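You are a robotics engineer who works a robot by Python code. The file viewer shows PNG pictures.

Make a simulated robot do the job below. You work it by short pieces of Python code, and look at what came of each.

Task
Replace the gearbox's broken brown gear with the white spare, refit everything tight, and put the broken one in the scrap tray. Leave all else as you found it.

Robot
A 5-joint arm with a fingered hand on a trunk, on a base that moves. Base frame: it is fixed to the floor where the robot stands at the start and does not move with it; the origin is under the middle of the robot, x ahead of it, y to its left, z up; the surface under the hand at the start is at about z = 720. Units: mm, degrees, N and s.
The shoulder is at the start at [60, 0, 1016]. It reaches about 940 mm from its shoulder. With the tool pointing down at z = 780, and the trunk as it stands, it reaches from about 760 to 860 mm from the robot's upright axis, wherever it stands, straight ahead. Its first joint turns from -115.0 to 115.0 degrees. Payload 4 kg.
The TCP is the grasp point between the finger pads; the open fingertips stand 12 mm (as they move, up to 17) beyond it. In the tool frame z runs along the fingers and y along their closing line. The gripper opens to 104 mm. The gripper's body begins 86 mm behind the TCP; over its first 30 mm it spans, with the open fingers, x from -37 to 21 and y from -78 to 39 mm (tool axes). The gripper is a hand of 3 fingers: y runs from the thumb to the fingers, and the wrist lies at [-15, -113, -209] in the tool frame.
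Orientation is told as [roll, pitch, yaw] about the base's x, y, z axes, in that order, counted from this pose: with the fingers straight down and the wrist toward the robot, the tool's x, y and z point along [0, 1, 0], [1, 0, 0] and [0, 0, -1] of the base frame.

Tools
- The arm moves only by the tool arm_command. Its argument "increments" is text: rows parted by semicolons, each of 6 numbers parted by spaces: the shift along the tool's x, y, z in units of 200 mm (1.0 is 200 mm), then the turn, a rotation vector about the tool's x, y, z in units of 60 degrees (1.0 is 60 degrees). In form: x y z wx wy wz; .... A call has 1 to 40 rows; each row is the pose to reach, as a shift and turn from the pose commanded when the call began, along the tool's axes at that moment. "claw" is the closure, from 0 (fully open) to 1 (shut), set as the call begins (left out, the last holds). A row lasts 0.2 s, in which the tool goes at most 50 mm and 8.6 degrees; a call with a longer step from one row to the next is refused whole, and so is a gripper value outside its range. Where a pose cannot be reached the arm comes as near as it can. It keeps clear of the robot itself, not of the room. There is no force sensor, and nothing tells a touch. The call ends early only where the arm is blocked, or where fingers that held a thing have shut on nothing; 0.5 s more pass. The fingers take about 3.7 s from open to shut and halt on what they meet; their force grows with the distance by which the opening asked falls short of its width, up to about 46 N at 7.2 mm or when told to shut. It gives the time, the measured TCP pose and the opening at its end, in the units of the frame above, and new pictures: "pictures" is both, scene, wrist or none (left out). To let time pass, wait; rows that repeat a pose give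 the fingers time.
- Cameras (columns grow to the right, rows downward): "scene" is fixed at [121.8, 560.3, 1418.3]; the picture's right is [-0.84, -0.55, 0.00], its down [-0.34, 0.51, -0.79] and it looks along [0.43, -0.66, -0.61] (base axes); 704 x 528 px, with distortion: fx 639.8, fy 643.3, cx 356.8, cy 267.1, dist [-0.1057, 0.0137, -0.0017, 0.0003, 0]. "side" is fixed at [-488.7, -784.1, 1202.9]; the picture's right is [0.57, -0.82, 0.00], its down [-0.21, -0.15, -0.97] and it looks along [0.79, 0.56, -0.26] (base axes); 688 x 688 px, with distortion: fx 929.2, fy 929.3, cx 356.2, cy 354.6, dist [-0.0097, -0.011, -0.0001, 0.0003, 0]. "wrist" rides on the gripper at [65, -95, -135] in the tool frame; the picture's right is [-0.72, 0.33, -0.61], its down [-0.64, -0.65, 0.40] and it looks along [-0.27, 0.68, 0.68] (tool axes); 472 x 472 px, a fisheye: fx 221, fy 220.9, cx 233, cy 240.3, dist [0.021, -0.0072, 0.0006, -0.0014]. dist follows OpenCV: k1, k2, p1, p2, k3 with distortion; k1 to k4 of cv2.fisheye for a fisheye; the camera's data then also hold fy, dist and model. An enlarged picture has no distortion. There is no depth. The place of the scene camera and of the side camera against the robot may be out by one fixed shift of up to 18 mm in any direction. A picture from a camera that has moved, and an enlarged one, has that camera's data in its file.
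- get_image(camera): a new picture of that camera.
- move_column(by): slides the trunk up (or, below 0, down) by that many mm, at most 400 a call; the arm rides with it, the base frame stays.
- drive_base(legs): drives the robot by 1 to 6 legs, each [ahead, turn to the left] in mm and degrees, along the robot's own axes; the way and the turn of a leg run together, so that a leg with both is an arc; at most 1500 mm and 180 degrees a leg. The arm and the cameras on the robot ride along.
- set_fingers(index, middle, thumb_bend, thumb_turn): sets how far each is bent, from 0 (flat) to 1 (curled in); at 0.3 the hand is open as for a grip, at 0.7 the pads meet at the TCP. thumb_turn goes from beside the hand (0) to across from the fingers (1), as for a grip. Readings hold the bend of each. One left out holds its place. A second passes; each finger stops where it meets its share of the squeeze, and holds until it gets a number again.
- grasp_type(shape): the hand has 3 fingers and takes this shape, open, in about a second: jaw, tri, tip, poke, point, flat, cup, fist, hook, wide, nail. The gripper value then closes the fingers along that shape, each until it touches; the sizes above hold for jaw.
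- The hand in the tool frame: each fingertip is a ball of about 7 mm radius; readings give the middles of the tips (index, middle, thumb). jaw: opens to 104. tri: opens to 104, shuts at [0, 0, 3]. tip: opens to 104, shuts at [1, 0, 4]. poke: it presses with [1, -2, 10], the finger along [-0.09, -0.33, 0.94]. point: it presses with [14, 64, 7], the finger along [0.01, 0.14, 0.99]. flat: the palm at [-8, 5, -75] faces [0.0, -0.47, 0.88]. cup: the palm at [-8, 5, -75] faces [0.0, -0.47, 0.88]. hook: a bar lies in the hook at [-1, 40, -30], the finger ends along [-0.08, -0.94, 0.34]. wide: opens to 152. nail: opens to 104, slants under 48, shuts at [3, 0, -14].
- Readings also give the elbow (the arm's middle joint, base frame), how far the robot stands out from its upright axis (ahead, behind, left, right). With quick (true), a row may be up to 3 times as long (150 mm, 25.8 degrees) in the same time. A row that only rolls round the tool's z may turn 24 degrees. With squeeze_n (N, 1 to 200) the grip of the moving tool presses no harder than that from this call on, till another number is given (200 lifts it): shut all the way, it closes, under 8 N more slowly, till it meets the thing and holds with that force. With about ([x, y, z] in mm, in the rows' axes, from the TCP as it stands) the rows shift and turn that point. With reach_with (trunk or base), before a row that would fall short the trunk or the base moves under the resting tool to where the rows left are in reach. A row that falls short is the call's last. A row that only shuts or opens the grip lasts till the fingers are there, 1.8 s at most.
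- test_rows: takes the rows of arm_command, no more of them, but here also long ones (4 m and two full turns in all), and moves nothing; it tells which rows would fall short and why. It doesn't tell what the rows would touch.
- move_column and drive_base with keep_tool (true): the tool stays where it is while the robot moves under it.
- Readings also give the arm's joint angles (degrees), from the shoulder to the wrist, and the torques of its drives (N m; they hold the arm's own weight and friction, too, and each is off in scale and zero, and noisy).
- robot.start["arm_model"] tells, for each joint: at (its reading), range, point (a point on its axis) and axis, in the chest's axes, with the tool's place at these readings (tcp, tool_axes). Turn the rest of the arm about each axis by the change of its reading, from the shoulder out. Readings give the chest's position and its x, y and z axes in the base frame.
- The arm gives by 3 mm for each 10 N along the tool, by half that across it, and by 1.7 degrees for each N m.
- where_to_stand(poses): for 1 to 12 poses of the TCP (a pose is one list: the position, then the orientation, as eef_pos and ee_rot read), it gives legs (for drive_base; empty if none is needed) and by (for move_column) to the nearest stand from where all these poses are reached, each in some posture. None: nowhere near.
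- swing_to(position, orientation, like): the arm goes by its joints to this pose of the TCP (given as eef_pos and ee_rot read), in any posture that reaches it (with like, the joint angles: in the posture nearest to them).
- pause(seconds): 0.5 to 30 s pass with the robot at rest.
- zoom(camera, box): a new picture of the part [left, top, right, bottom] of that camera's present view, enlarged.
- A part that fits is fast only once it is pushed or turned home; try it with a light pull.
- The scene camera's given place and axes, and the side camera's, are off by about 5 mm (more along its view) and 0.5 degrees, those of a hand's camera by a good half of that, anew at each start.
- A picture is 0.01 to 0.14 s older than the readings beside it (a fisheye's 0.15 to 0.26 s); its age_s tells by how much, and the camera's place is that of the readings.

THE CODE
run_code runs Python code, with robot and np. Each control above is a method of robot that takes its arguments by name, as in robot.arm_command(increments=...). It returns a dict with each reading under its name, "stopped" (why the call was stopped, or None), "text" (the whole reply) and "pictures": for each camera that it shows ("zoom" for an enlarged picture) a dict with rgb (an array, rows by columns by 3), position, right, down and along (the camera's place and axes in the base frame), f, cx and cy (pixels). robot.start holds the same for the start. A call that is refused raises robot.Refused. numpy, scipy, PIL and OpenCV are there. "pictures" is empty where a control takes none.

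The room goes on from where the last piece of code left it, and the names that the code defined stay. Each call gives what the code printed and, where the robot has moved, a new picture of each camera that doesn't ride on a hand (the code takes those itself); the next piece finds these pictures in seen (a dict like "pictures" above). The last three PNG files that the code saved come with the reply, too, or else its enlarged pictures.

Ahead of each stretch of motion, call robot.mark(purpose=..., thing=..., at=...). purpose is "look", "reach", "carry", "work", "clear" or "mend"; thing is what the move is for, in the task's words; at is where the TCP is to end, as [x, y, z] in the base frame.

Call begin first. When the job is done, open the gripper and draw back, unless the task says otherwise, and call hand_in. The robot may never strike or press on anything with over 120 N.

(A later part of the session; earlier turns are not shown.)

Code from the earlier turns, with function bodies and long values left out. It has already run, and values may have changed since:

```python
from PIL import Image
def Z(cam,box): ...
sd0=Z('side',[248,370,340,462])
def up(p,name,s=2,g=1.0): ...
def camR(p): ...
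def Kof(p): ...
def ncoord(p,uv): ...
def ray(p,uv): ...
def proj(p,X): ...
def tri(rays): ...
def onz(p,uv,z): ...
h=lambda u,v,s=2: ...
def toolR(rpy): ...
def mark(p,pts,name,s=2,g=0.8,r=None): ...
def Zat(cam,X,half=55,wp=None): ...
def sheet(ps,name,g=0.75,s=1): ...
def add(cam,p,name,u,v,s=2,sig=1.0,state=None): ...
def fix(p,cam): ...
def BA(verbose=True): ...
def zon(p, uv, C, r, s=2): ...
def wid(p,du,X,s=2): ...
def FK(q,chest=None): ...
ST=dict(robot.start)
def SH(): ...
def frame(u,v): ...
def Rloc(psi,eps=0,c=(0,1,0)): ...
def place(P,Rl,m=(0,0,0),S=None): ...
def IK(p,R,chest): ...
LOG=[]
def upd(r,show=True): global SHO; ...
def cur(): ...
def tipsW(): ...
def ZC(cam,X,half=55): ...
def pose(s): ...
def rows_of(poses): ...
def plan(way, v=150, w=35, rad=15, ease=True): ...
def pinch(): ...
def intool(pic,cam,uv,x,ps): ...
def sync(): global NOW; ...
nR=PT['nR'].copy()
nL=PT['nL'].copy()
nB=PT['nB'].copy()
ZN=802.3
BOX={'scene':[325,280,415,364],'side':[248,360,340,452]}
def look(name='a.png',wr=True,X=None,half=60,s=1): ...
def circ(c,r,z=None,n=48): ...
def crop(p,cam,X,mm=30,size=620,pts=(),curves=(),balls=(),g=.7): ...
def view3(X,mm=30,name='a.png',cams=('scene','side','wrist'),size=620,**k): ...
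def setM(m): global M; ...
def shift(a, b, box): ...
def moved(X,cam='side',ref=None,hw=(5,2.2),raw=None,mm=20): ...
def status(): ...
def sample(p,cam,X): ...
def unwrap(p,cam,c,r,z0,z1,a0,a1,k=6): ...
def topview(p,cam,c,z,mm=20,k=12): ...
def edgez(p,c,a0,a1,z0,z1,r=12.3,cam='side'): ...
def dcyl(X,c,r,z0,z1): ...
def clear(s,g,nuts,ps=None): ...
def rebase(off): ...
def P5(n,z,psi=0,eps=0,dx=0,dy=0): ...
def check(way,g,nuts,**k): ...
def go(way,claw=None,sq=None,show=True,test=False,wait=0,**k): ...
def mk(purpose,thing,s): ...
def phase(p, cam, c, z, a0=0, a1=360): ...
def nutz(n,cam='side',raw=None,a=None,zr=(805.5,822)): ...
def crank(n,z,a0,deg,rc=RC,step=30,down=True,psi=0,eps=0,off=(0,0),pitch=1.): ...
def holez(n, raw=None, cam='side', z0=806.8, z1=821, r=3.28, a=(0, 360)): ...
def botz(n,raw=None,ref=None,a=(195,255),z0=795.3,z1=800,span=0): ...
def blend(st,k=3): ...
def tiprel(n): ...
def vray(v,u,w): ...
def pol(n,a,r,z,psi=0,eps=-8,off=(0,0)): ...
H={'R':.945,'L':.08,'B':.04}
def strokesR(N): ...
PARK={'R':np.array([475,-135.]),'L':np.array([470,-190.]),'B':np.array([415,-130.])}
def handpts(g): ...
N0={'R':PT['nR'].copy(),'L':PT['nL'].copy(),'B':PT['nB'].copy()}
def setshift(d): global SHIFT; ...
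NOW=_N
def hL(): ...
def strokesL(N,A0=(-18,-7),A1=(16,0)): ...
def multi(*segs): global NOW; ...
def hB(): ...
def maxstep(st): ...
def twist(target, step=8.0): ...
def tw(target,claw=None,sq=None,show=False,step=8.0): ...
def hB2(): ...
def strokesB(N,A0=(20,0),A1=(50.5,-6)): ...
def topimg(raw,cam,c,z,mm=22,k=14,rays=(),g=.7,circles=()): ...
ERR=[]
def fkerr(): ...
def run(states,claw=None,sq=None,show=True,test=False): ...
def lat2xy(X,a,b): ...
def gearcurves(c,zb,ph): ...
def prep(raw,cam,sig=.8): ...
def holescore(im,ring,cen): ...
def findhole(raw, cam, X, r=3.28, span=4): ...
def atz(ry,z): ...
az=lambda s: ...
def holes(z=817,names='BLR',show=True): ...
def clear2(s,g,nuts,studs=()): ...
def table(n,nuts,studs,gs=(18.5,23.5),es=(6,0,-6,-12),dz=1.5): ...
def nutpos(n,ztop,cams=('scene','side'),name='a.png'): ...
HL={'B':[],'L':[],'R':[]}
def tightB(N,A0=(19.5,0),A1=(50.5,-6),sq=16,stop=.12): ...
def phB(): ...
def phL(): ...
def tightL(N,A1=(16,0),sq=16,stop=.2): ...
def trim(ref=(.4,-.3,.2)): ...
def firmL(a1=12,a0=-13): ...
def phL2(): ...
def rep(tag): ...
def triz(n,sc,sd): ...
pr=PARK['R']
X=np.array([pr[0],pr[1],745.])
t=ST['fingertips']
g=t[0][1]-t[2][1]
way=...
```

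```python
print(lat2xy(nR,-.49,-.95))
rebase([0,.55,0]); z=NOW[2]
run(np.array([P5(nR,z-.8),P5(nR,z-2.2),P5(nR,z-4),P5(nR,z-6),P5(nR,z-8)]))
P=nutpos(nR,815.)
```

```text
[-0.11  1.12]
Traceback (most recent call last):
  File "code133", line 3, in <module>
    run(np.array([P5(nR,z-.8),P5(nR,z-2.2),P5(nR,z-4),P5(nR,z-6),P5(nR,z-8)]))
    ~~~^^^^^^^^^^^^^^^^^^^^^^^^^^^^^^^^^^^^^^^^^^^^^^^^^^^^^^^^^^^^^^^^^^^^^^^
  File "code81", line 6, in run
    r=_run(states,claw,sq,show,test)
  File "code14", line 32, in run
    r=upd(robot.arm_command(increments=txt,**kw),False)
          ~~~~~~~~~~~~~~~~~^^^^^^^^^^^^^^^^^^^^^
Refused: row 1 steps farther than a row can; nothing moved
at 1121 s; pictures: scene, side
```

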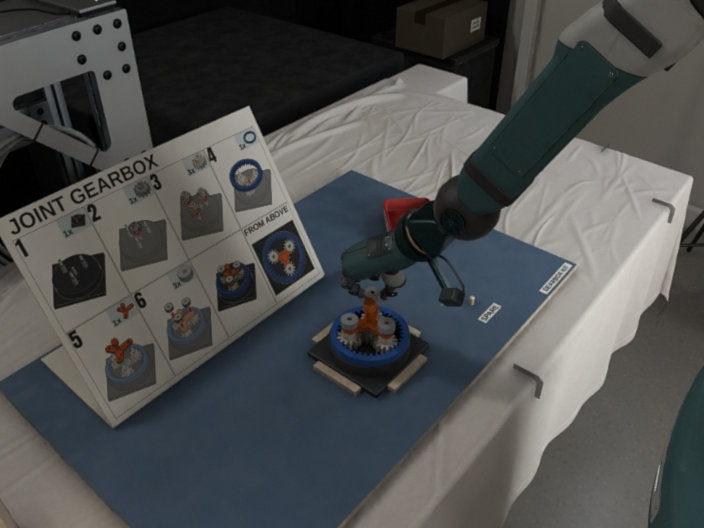

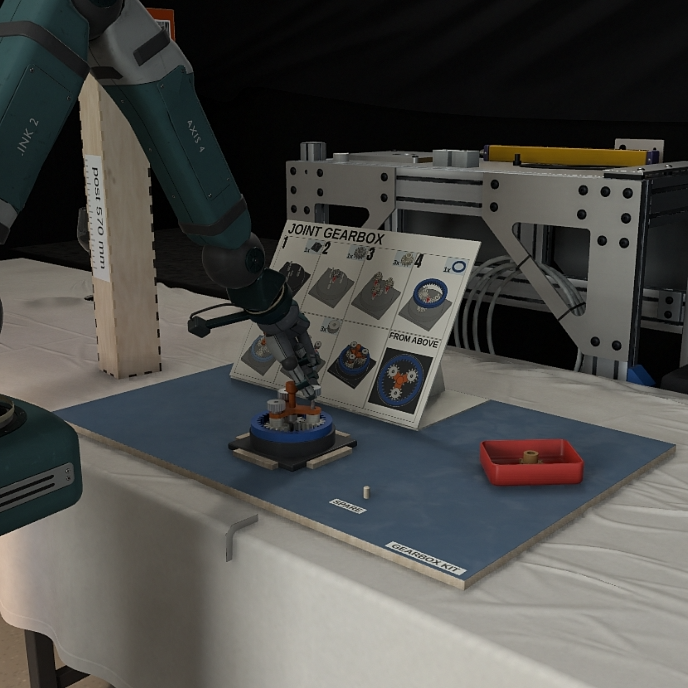

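```python
print(NOW); z=NOW[2]
run(np.array([P5(nR,z-d,28) for d in(.8,2.2,4,6,8)]))
P=nutpos(nR,815.)
```

```text
[474.35 -30.71 818.5   28.     0.  ]
t 1122.7 stop None err [ 0.79 -0.59  1.22] [ 0.02  0.01 -0.01] w 21.1 pinch [474.98 -32.2  812.38] tips [0.6, 16.1, 4.2] [-0.8, -16.9, 1.6] tq [-0.12, -12.54, -5.4, -0.64, -0.12]
   fk [ 0.89 -0.63  2.26]
lat -0.55 0.81
lat 2.68 0.38
[  1.73  -1.06 815.25] [1.2, 1.2]
at 1123 s; pictures: scene, side, a.png
```

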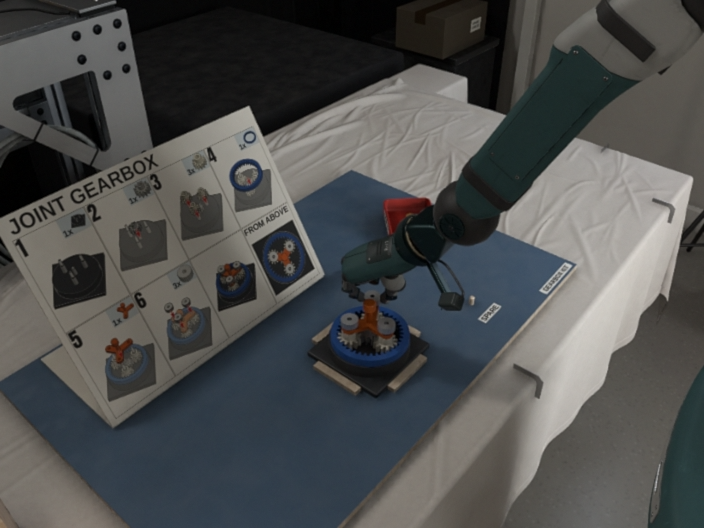

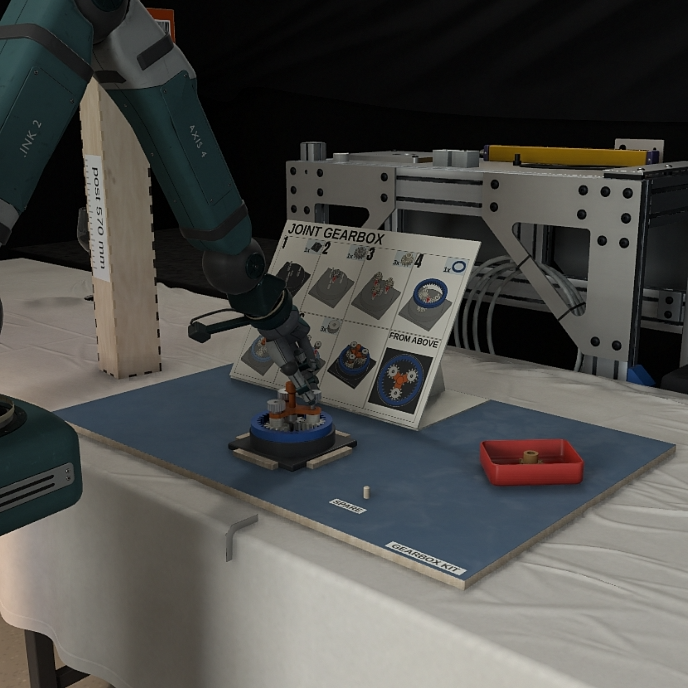

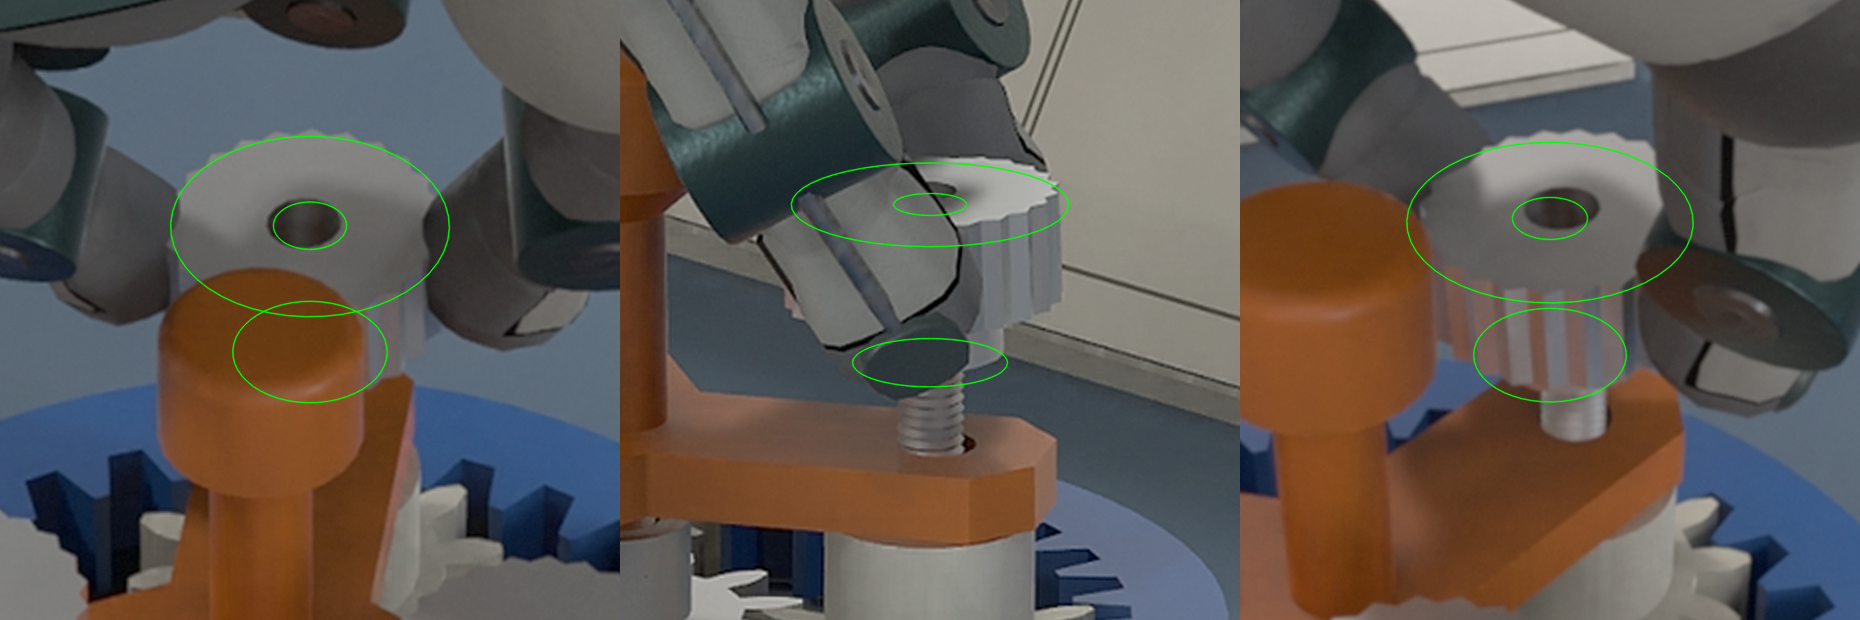

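```python
rebase([0,.8,.7])
mk('work','thumb nut',P5(nR,805.3,-25))
pre=np.array([P5(nR,z,28) for z in(809.5,807.5,806.2,805.6)])
keep=NOW.copy(); NOW=pre[-1].copy(); tws=twist(P5(nR,805.3,-25,0),7); NOW=keep
run(np.vstack([pre,tws]))
P=nutpos(nR,810.2); H['R']=2.9
def phR():
    raw=Z('side',BOX['side']); z,q=holez(nR,raw,z0=806.3+H['R'],z1=811+H['R']); return round(z-807.298,3),q,phase(raw,'side',nR,z,205,280)
print(phR())
```

```text
t 1126.4 stop None err [-1.5  -1.86 -0.54] [ 0.11 -0.07 -0.07] w 20.0 pinch [471.26 -33.4  804.83] tips [-0.2, 15.4, 4.1] [-1.0, -18.0, 1.8] tq [0.16, -11.17, -4.79, -0.22, -0.19]
   fk [ 0.47 -1.3   0.58]
lat 0.15 0.45
lat 0.06 0.87
[ -0.08  -0.15 810.21] [0.01, 0.01]
(2.805, 0.87, (np.float64(5.0), np.float64(14.57)))
at 1126 s; pictures: scene, side, a.png
```

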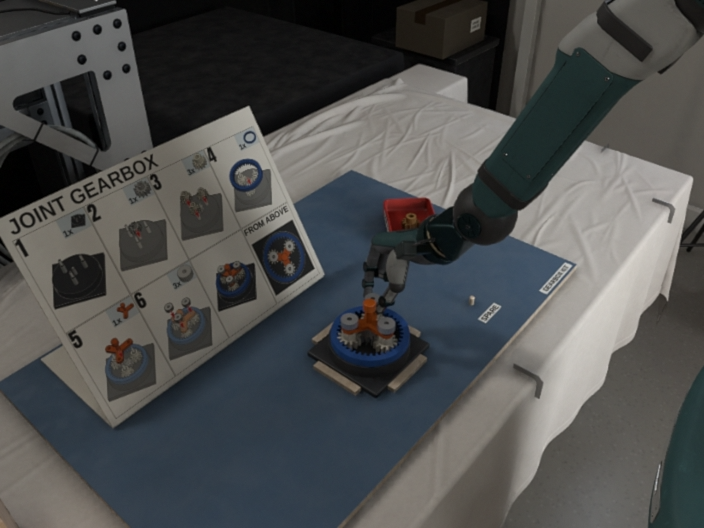

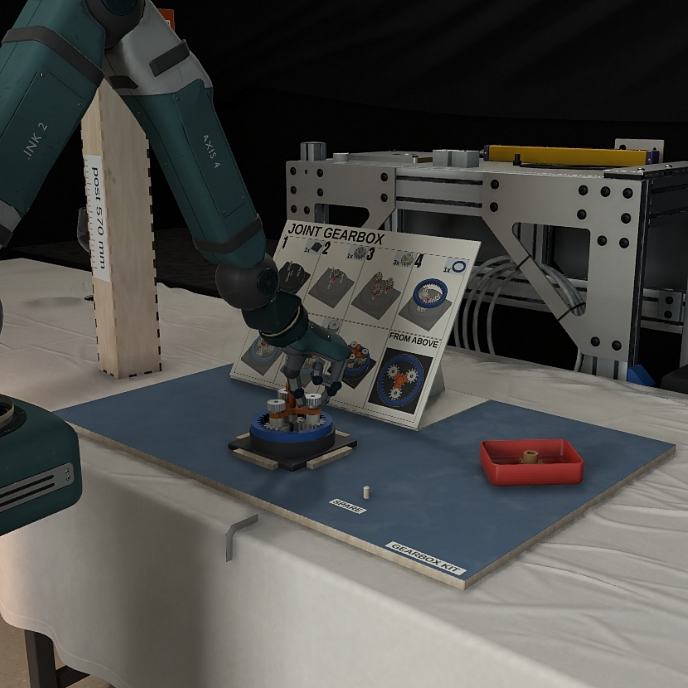

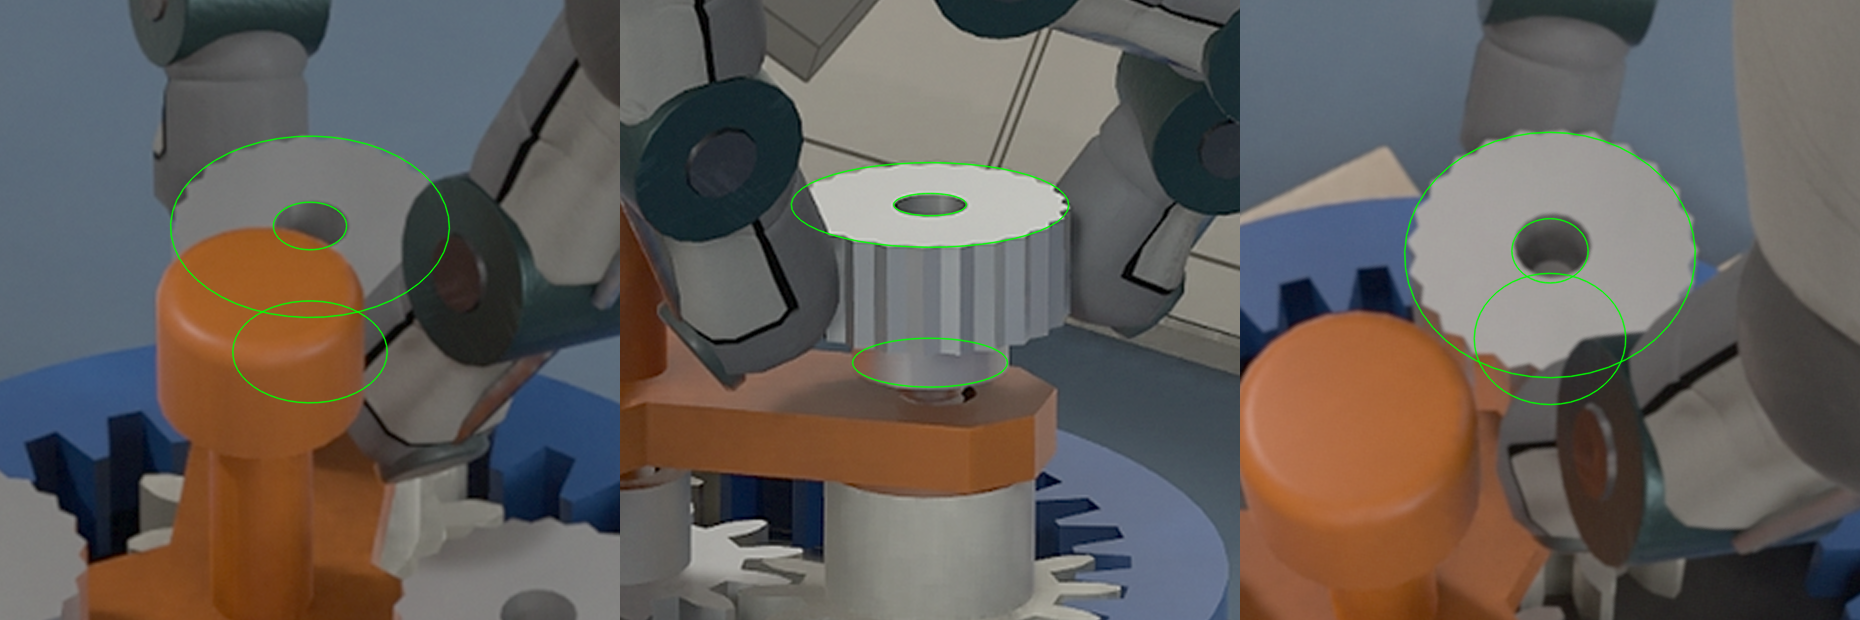

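```python
nRm=nR+[-.08,-.1,0]
def phR():
    raw=Z('side',BOX['side']); z,q=holez(nRm,raw,z0=806.3+H['R'],z1=811+H['R']); return round(z-807.298,3),q,phase(raw,'side',nRm,z,205,280)
def tightR(N,A1=(37,-3),A0=(-24,0),sq=14,stop=.3):
    for i in range(N):
        tw(P5(nR,ZN+.2+H['R'],*A1),claw=.72)
        tq0=ST['joint torques']
        tw(P5(nR,ZN+H['R'],*A0),claw=1,sq=sq)
        tq=ST['joint torques']; e,q,ph=phR()
        HL['R'].append((e,ph[0]))
        print('h %.3f q%.2f ph %.1f q1 %.1f tq %.1f %.1f / %.1f %.1f q7 %.2f tips %.1f %.1f'%(e,q,ph[0],ST['joint angles'][0],tq0[0],tq0[1],tq[0],tq[1],tq[6],ST['fingertips'][0][1],ST['fingertips'][2][1]),'err',ERR[-2][0],ERR[-1][0])
        if abs(tq[0])>4 or abs(tq[1]+12.4)>5: print('FORCE'); break
        d=e-H['R']
        if abs(d)>.45 or d>-.05: print('odd'); break
        H['R']=e
        if e<stop: print('near end'); break
H['R']=phR()[0]; print(H['R'])
rebase([0,-.4,0])
tightR(5)
P=nutpos(nR,807.3+H['R'])
```

```text
2.845
h 2.678 q0.90 ph 3.4 q1 7.2 tq -0.3 -12.4 / 0.0 -12.2 q7 -0.20 tips 15.2 -16.8 err [ 0.59 -0.9   0.28] [ 1.15 -1.09 -0.51]
h 2.495 q0.91 ph 0.8 q1 7.2 tq 0.1 -12.2 / 0.2 -11.8 q7 -0.17 tips 16.0 -17.9 err [-0.51  0.4   0.44] [ 0.15 -0.29 -0.95]
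h 2.333 q0.90 ph 1.3 q1 7.1 tq -0.0 -12.3 / 0.1 -12.9 q7 -0.15 tips 16.0 -17.1 err [ 1.19 -0.3  -0.97] [-0.35 -1.29  0.14]
h 2.173 q0.90 ph 1.6 q1 7.2 tq -0.1 -12.3 / 0.0 -12.2 q7 -0.18 tips 16.2 -16.0 err [ 0.39 -0.1  -0.21] [-0.05 -0.99  0.7 ]
h 2.014 q0.88 ph 2.2 q1 7.1 tq 0.3 -12.2 / -0.4 -13.1 q7 -0.07 tips 15.9 -17.1 err [ 0.39 -2.4  -2.75] [ 0.35 -0.09 -0.54]
lat 0.06 0.4
lat 0.04 0.86
[ -0.03  -0.09 809.34] [0.03, 0.03]
at 1163 s; pictures: scene, side, a.png
```

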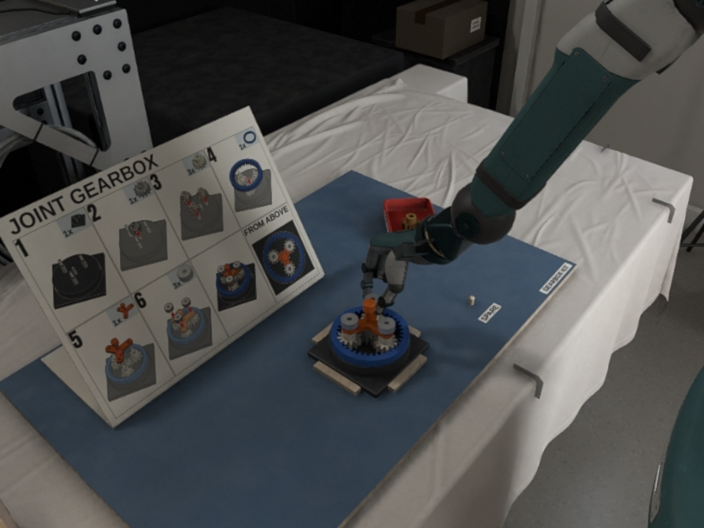

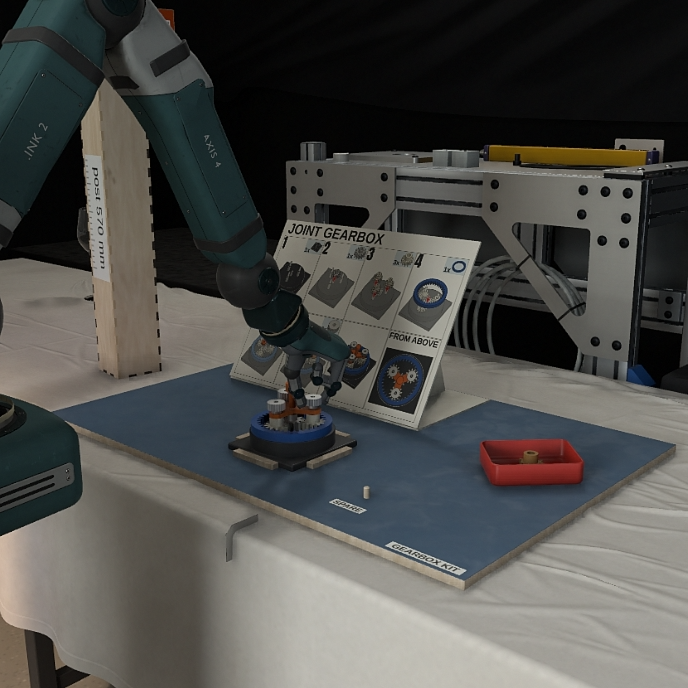

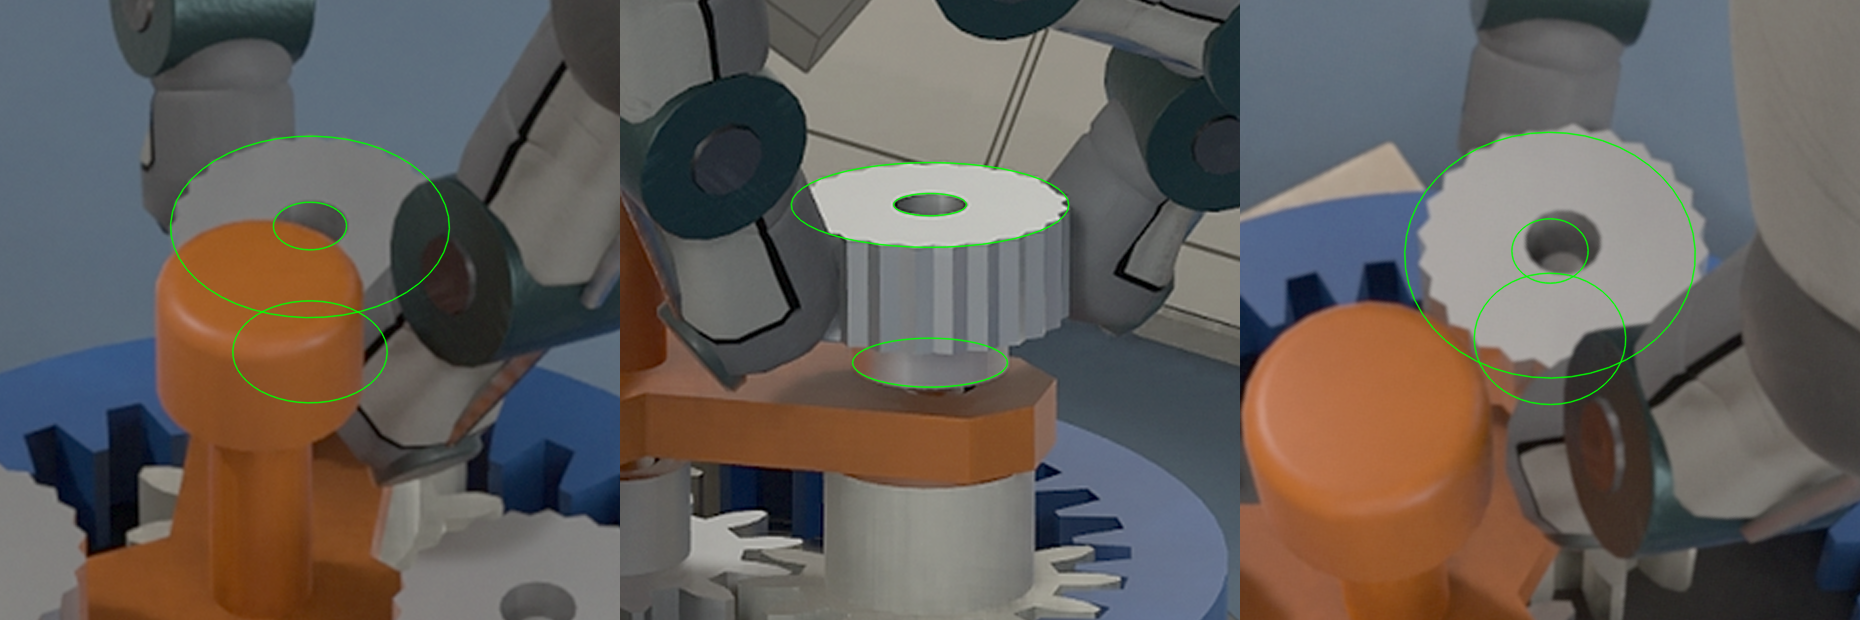

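```python
for k in range(4):
    n0=len(HL['R']); tightR(4,stop=.16)
    if len(HL['R'])<n0+4 or H['R']<.16: break
    trim((0,-.9,-.2))
P=nutpos(nR,807.3+H['R'])
```

```text
h 1.837 q0.89 ph 0.2 q1 7.2 tq 0.2 -12.2 / -0.4 -12.5 q7 -0.12 tips 16.0 -16.1 err [ 0.99 -0.7  -0.39] [ 0.35 -0.99 -0.08]
h 1.671 q0.89 ph 1.3 q1 7.2 tq 0.2 -12.6 / -1.0 -12.9 q7 -0.08 tips 15.6 -16.5 err [ 0.29 -2.5   0.08] [-0.25 -1.59 -0.21]
h 1.502 q0.87 ph 14.7 q1 7.2 tq -0.0 -12.3 / -0.4 -12.3 q7 -0.13 tips 15.6 -16.8 err [ 0.89 -0.9  -0.85] [-0.45 -0.69  0.26]
h 1.328 q0.89 ph 14.9 q1 7.2 tq 0.2 -12.3 / -0.3 -12.0 q7 -0.14 tips 16.6 -18.0 err [-0.31 -1.6   0.22] [ 0.85 -1.79 -0.97]
h 1.166 q0.91 ph 0.5 q1 7.2 tq 0.1 -12.7 / -0.1 -12.7 q7 -0.12 tips 15.6 -17.4 err [ 0.69 -0.8  -1.11] [-1.15 -0.09 -0.2 ]
h 0.995 q0.91 ph 0.3 q1 7.2 tq -0.1 -12.8 / -0.1 -12.3 q7 -0.21 tips 15.9 -18.5 err [-0.51 -2.1   0.85] [ 1.15 -0.79  0.07]
h 0.821 q0.87 ph 0.8 q1 7.2 tq 0.5 -13.0 / 0.6 -12.0 q7 -0.22 tips 15.4 -17.6 err [-0.71 -0.8   0.63] [-0.35 -0.59 -0.16]
h 0.666 q0.88 ph 1.4 q1 7.3 tq 0.5 -12.3 / 0.0 -11.9 q7 -0.19 tips 15.1 -17.2 err [-0.91 -1.2   0.7 ] [-0.95 -3.19 -0.99]
h 0.483 q0.89 ph 13.3 q1 7.2 tq -0.1 -12.2 / -0.5 -13.1 q7 -0.16 tips 17.1 -16.9 err [-1.41 -1.5  -0.65] [-0.25 -1.69  0.17]
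h 0.314 q0.89 ph 14.5 q1 7.2 tq 0.0 -13.0 / 0.6 -12.4 q7 -0.21 tips 15.9 -17.2 err [-0.81 -0.5  -0.56] [-0.55 -1.09 -1.25]
h 0.153 q0.90 ph 0.5 q1 7.2 tq 0.1 -12.5 / 0.8 -12.0 q7 -0.25 tips 16.2 -17.3 err [-0.41 -1.   -0.49] [ 0.65 -0.29 -0.68]
near end
lat 0.16 0.27
lat -0.01 0.85
[ -0.13  -0.09 807.5 ] [0.0, 0.0]
at 1242 s; pictures: scene, side, a.png
```

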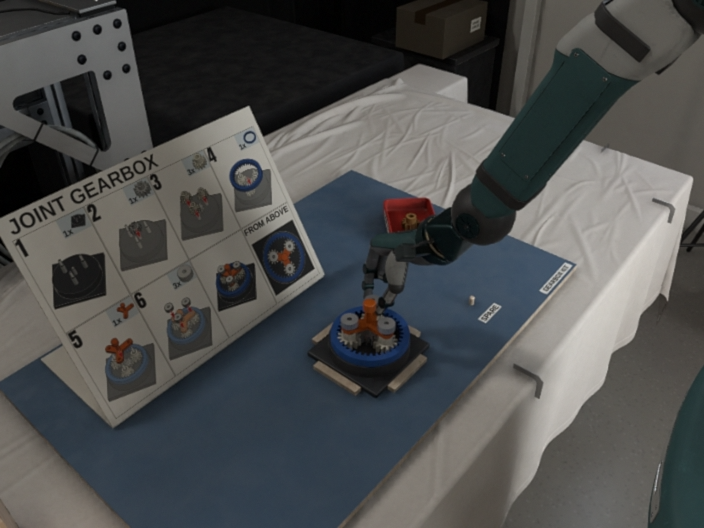

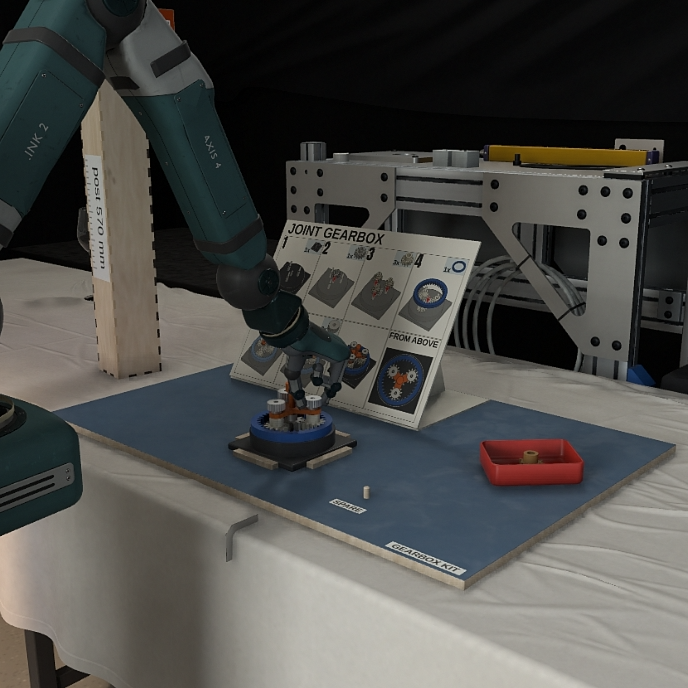

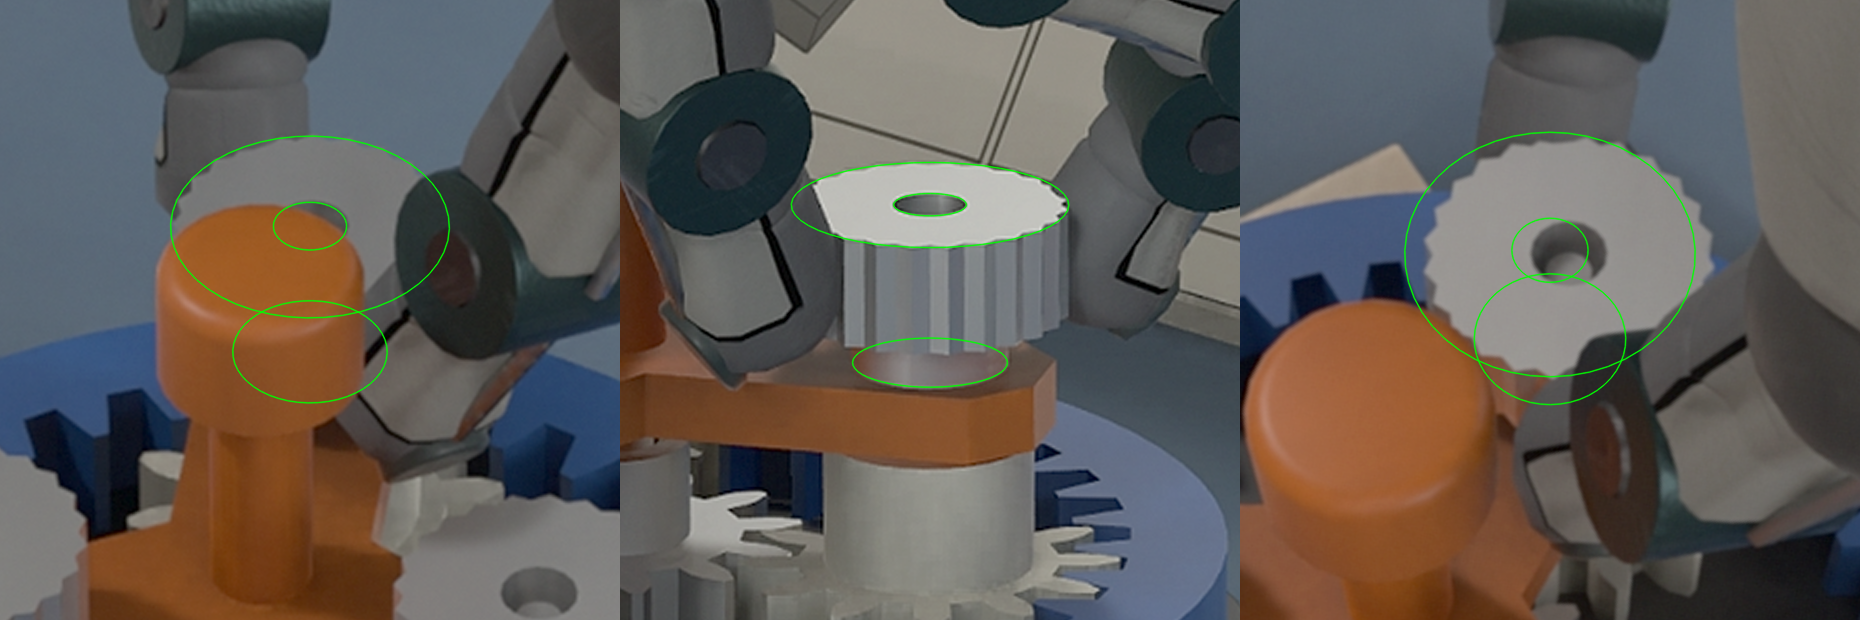

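```python
tightR(1,sq=20,stop=-1)
def repR(tag):
    raw=Z('side',BOX['side']); z,q=holez(nRm,raw,z0=806.3,z1=809); tq=ST['joint torques']
    print(tag,'h %.3f q%.2f'%(z-807.298,q),phase(raw,'side',nRm,807.3,225,285),'tq %.1f %.1f %.2f'%(tq[0],tq[1],tq[6]),'err',ERR[-1][0],ST['fingertips'][0],ST['fingertips'][2])
repR('end')
tw(P5(nR,ZN+.1,15,0),claw=.72); repR('open')
for i,a in enumerate((3,-9,-21)):
    tw(P5(nR,ZN,a,0),step=6,**(dict(claw=1,sq=28) if i==0 else {})); repR(str(a))
    if abs(ST['joint torques'][0])>4: break
P=nutpos(nR,807.3)
```

```text
h -0.014 q0.90 ph 9.0 q1 7.3 tq 0.4 -12.9 / -2.4 -14.0 q7 0.09 tips 16.1 -16.3 err [ 0.39 -2.4  -0.43] [-1.65 -1.69 -1.92]
end h -0.014 q0.90 (np.float64(8.7), np.float64(16.97)) tq -2.4 -14.0 0.09 err [-1.65 -1.69 -1.92] [2.6, 16.1, 4.1] [7.2, -16.3, 3.7]
open h -0.009 q0.56 (np.float64(2.5), np.float64(6.12)) tq 0.5 -13.6 -0.15 err [-0.89 -0.65 -1.51] [0.4, 21.7, 4.2] [1.8, -22.8, 3.2]
3 h -0.034 q0.74 (np.float64(11.6), np.float64(3.01)) tq -1.5 -13.2 0.05 err [-0.54 -1.08 -1.01] [-0.2, 16.7, 3.7] [-2.2, -16.0, 2.1]
-9 h -0.061 q0.95 (np.float64(3.8), np.float64(9.03)) tq -1.7 -13.5 0.08 err [-0.64 -0.94 -0.93] [0.0, 16.0, 3.3] [-2.2, -16.0, 2.1]
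-21 h -0.085 q0.93 (np.float64(6.0), np.float64(16.36)) tq -1.9 -13.2 0.12 err [-0.6  -1.99  0.26] [0.0, 16.0, 3.3] [-0.5, -16.1, 2.4]
lat 0.03 0.22
lat -0.06 0.88
[ -0.05  -0.   807.27] [0.05, 0.05]
at 1257 s; pictures: scene, side, a.png
```

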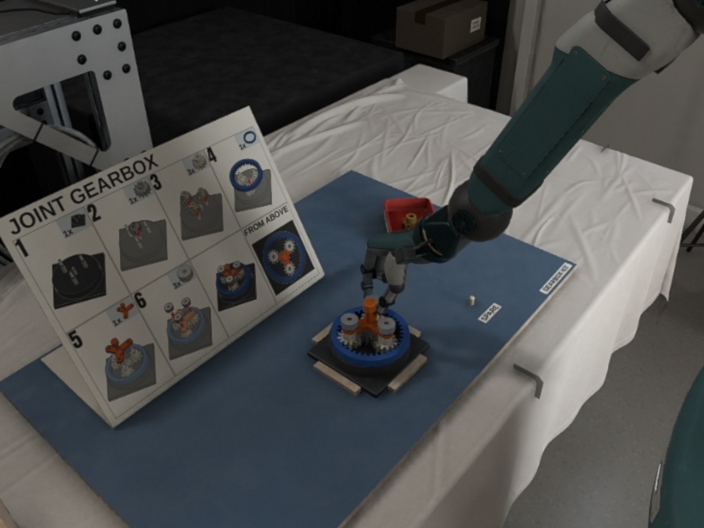

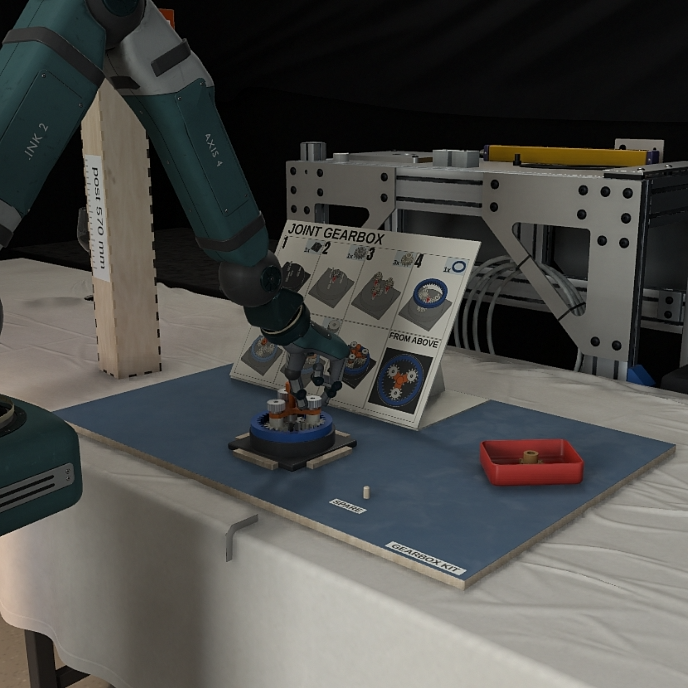

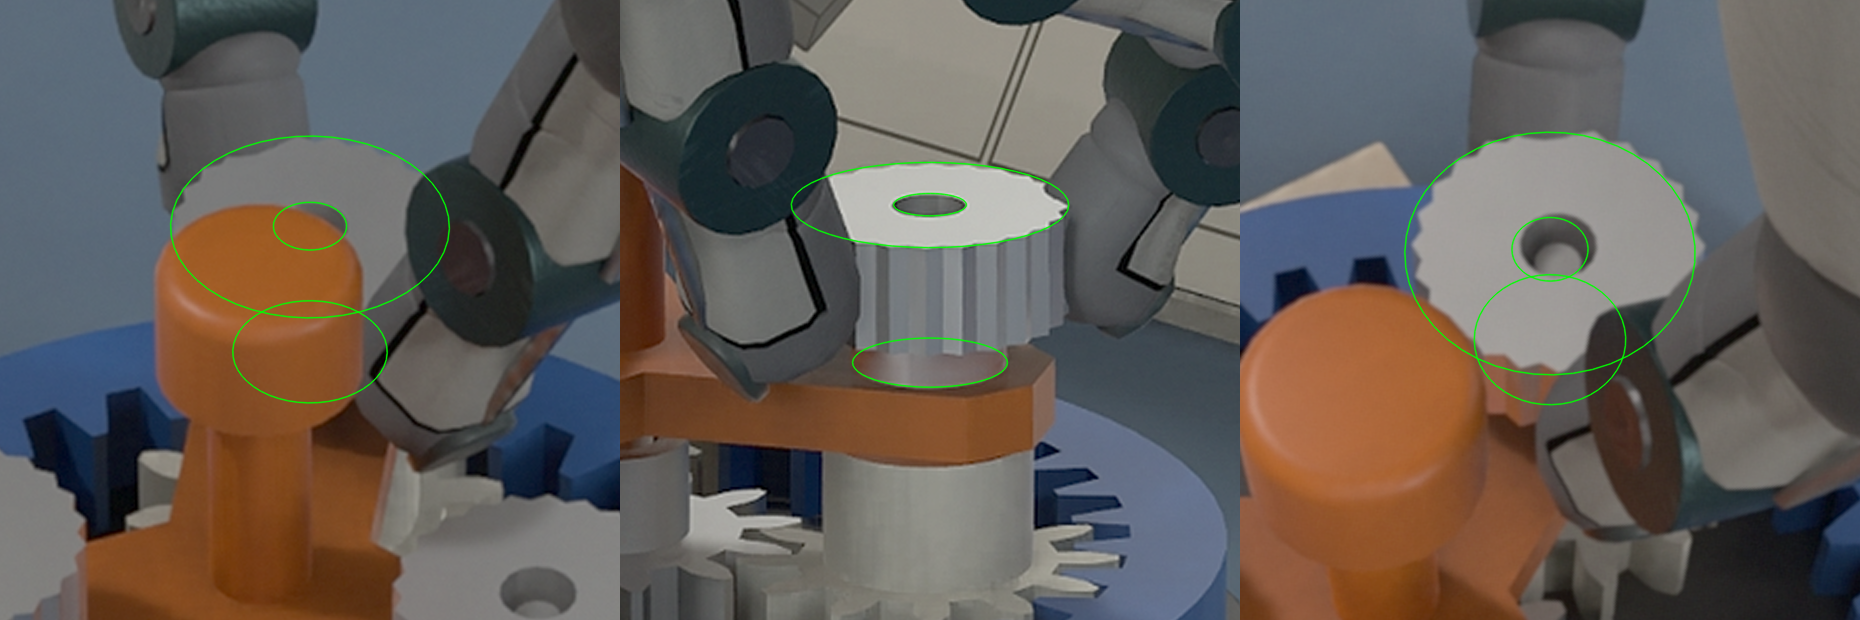

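```python
raw1=Z('side',BOX['side'])
run(np.array([NOW]),claw=.72); repR('open'); repR('open')
raw2=Z('side',BOX['side'])
X=[nR[0],nR[1],799]
Image.fromarray(np.hstack([crop(r,'side',x,17,size=620)['rgb'] for r,x in((raw1,X),(raw2,X),(sd0,[*N0['R'][:2],799]))])).save('a.png')
print(holez(N0['R'],sd0),holez(N0['B'],sd0),holez(nB+[-.1,-.07,0],raw2))
```

```text
t 1258.4 stop None err [-1.3  -0.19 -0.74] [-0.1   0.05  0.17] w 30.4 pinch [472.26 -31.65 801.45] tips [0.5, 21.8, 4.2] [-0.8, -23.2, 2.5] tq [0.05, -13.02, -5.29, -0.61, -0.16]
   fk [ 0.06 -0.86  0.47]
open h -0.017 q0.88 (np.float64(6.3), np.float64(17.18)) tq 0.1 -13.0 -0.16 err [-1.3  -0.19 -0.74] [0.5, 21.8, 4.2] [-0.8, -23.2, 2.5]
open h -0.017 q0.88 (np.float64(6.3), np.float64(17.24)) tq 0.1 -13.0 -0.16 err [-1.3  -0.19 -0.74] [0.5, 21.8, 4.2] [-0.8, -23.2, 2.5]
(807.298, 0.86) (807.245, 0.87) (807.224, 0.82)
at 1258 s; pictures: scene, side, a.png
```

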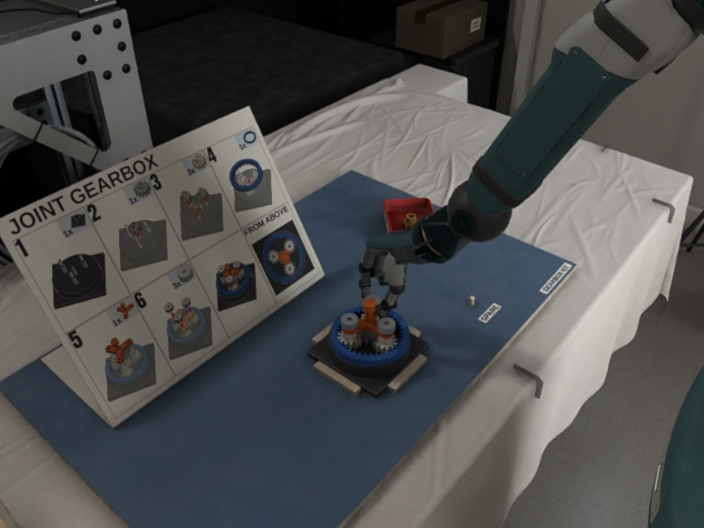

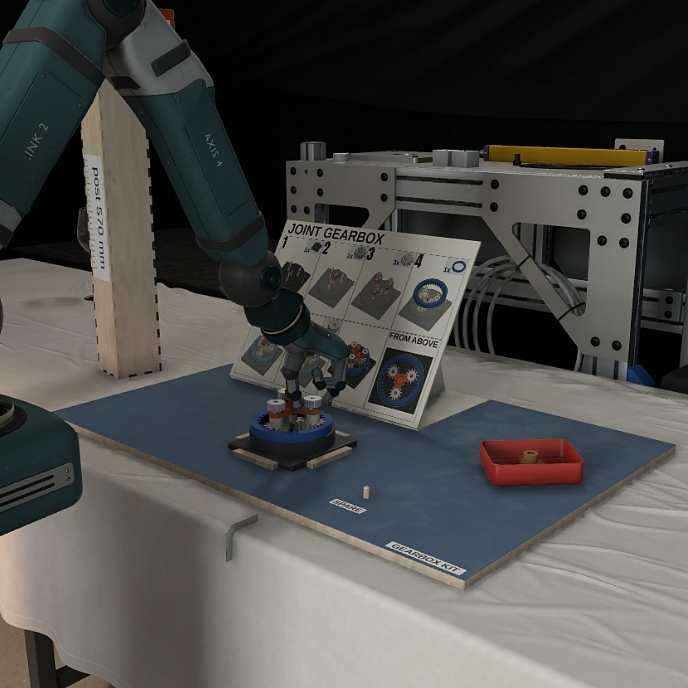

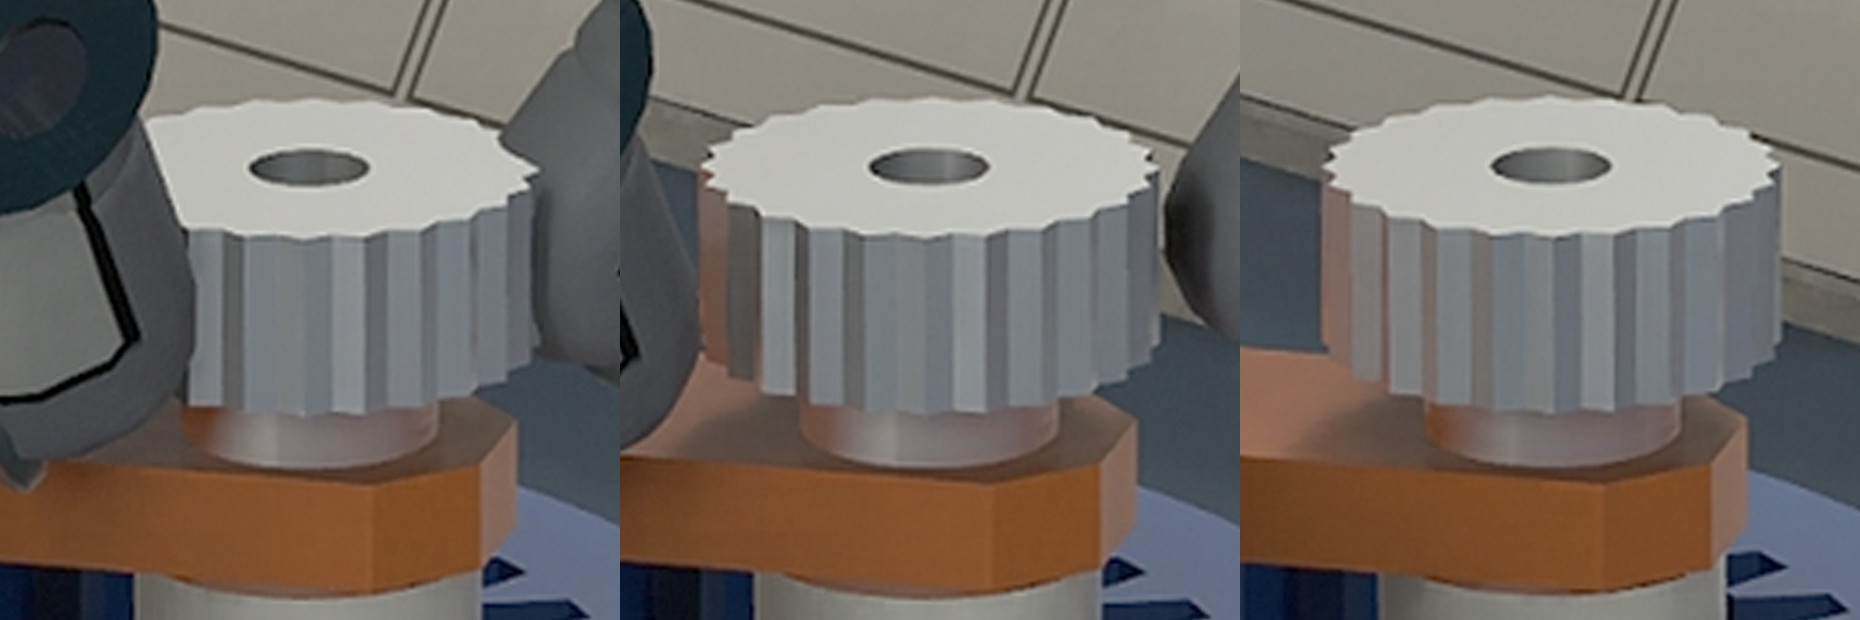

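```python
for i,r in enumerate(LOG[:45]):
    t=r['joint torques']; print(i,r['clock'],np.round(r['eef_pos']),'q7 %.0f'%r['joint angles'][6],'w',r['grip_width'],r['fingertips'][0],r['fingertips'][2],t[0],t[1],t[6],list(r['pictures']))
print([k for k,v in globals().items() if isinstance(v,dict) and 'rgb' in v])
```

```text
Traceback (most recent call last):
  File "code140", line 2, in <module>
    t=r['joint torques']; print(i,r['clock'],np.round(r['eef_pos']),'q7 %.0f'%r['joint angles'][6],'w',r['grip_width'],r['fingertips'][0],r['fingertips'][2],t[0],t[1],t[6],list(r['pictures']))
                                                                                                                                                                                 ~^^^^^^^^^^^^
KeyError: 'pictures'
at 1258 s; pictures: none, as the robot has not moved
```

```python
for i,r in enumerate(LOG[:16]):
    t=r['joint torques']; print(i,r['clock'],np.round(r['eef_pos']),'q7 %.0f'%r['joint angles'][6],'w',r['grip_width'],r['fingertips'][0],r['fingertips'][2],t[0],t[1],t[6])
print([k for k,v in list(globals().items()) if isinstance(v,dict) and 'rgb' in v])
```

```text
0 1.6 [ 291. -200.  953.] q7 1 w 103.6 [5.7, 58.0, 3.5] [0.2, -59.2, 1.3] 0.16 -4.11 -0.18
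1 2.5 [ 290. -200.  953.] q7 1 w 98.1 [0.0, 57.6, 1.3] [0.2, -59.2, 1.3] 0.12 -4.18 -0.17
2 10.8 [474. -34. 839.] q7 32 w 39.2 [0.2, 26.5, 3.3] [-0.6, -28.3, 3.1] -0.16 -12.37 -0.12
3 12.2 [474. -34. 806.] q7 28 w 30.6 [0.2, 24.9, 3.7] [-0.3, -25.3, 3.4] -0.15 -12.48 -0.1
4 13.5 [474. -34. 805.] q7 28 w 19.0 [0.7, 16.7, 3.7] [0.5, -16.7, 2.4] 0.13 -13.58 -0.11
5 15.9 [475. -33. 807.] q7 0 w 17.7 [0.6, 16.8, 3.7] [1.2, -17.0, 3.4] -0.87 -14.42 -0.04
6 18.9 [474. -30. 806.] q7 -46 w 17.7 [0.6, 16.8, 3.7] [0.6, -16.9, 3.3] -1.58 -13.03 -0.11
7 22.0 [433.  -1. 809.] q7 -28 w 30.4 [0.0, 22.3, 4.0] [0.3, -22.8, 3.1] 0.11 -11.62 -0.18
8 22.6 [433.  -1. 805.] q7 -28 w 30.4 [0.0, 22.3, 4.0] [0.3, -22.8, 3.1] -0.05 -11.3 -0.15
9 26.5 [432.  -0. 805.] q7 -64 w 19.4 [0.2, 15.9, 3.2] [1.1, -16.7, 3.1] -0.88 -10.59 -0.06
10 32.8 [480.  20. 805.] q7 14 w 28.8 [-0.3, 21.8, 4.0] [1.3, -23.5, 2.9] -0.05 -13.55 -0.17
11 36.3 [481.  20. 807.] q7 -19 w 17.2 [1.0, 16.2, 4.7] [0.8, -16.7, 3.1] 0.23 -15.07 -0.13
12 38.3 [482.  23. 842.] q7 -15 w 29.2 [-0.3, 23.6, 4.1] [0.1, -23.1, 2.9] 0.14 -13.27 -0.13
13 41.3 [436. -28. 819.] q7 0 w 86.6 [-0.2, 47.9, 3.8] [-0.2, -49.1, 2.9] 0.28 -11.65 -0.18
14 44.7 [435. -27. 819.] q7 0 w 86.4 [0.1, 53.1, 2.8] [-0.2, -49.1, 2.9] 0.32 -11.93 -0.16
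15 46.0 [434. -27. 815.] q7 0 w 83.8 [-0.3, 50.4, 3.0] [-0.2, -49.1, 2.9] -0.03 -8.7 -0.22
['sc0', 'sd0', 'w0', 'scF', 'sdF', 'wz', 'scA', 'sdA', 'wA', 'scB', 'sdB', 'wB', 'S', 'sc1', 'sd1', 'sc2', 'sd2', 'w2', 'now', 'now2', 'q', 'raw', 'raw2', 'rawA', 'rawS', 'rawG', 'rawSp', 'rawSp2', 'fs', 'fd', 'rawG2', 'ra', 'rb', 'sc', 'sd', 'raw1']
at 1258 s; pictures: none, as the robot has not moved
```

```python
for nm in('sd0','sdF','sdA','sdB','S','sd1','sd2','now','now2','sc0','scF','scA','scB','sc1','sc2'):
    p=globals()[nm]; cam='side' if p['position'][1]<-500 else ('scene' if p['position'][1]>500 else 'w')
    if cam=='w': continue
    try:
        print(nm,cam,int(p['f']),[(k,holez(N0[k],p,cam,z0=806.5,z1=810),float(phase(p,cam,N0[k],807.3,*((205,280) if cam=='side' else (75,165)))[0])) for k in ('RB' if cam=='side' else 'BL')])
    except Exception as e: print(nm,e)
```

```text
sd0 side 6946 [('R', (807.298, 0.86), 8.9), ('B', (807.245, 0.87), 8.1)]
sdF side 4563 [('R', (nan, 0.0), 0.0), ('B', (nan, 0.0), 0.0)]
sdA side 4093 [('R', (nan, 0.0), 0.0), ('B', (nan, 0.0), 0.0)]
sdB side 2231 [('R', (nan, 0.0), 0.0), ('B', (nan, 0.0), 0.0)]
S scene 3996 [('B', (806.628, 0.12), 1.2), ('L', (807.409, 0.01), 9.4)]
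sd1 side 4260 [('R', (nan, 0.0), 0.0), ('B', (nan, 0.0), 0.0)]
sd2 side 5606 [('R', (807.292, 0.88), 8.6), ('B', (807.237, 0.84), 7.7)]
now side 6946 [('R', (807.335, 0.9), 7.5), ('B', (807.235, 0.85), 8.0)]
now2 side 6946 [('R', (807.469, 0.26), 5.8), ('B', (807.243, 0.46), 4.3)]
sc0 scene 3996 [('B', (807.366, 0.63), 8.2), ('L', (807.399, 0.61), 9.0)]
scF scene 3483 [('B', (nan, 0.0), 0.0), ('L', (nan, 0.0), 0.0)]
scA scene 3511 [('B', (nan, 0.0), 0.0), ('L', (nan, 0.0), 0.0)]
scB scene 2688 [('B', (nan, 0.0), 0.0), ('L', (nan, 0.0), 0.0)]
sc1 scene 3603 [('B', (nan, 0.0), 0.0), ('L', (nan, 0.0), 0.0)]
sc2 scene 3743 [('B', (807.174, 0.33), 0.0), ('L', (807.228, 0.6), 7.8)]
at 1258 s; pictures: none, as the robot has not moved
```

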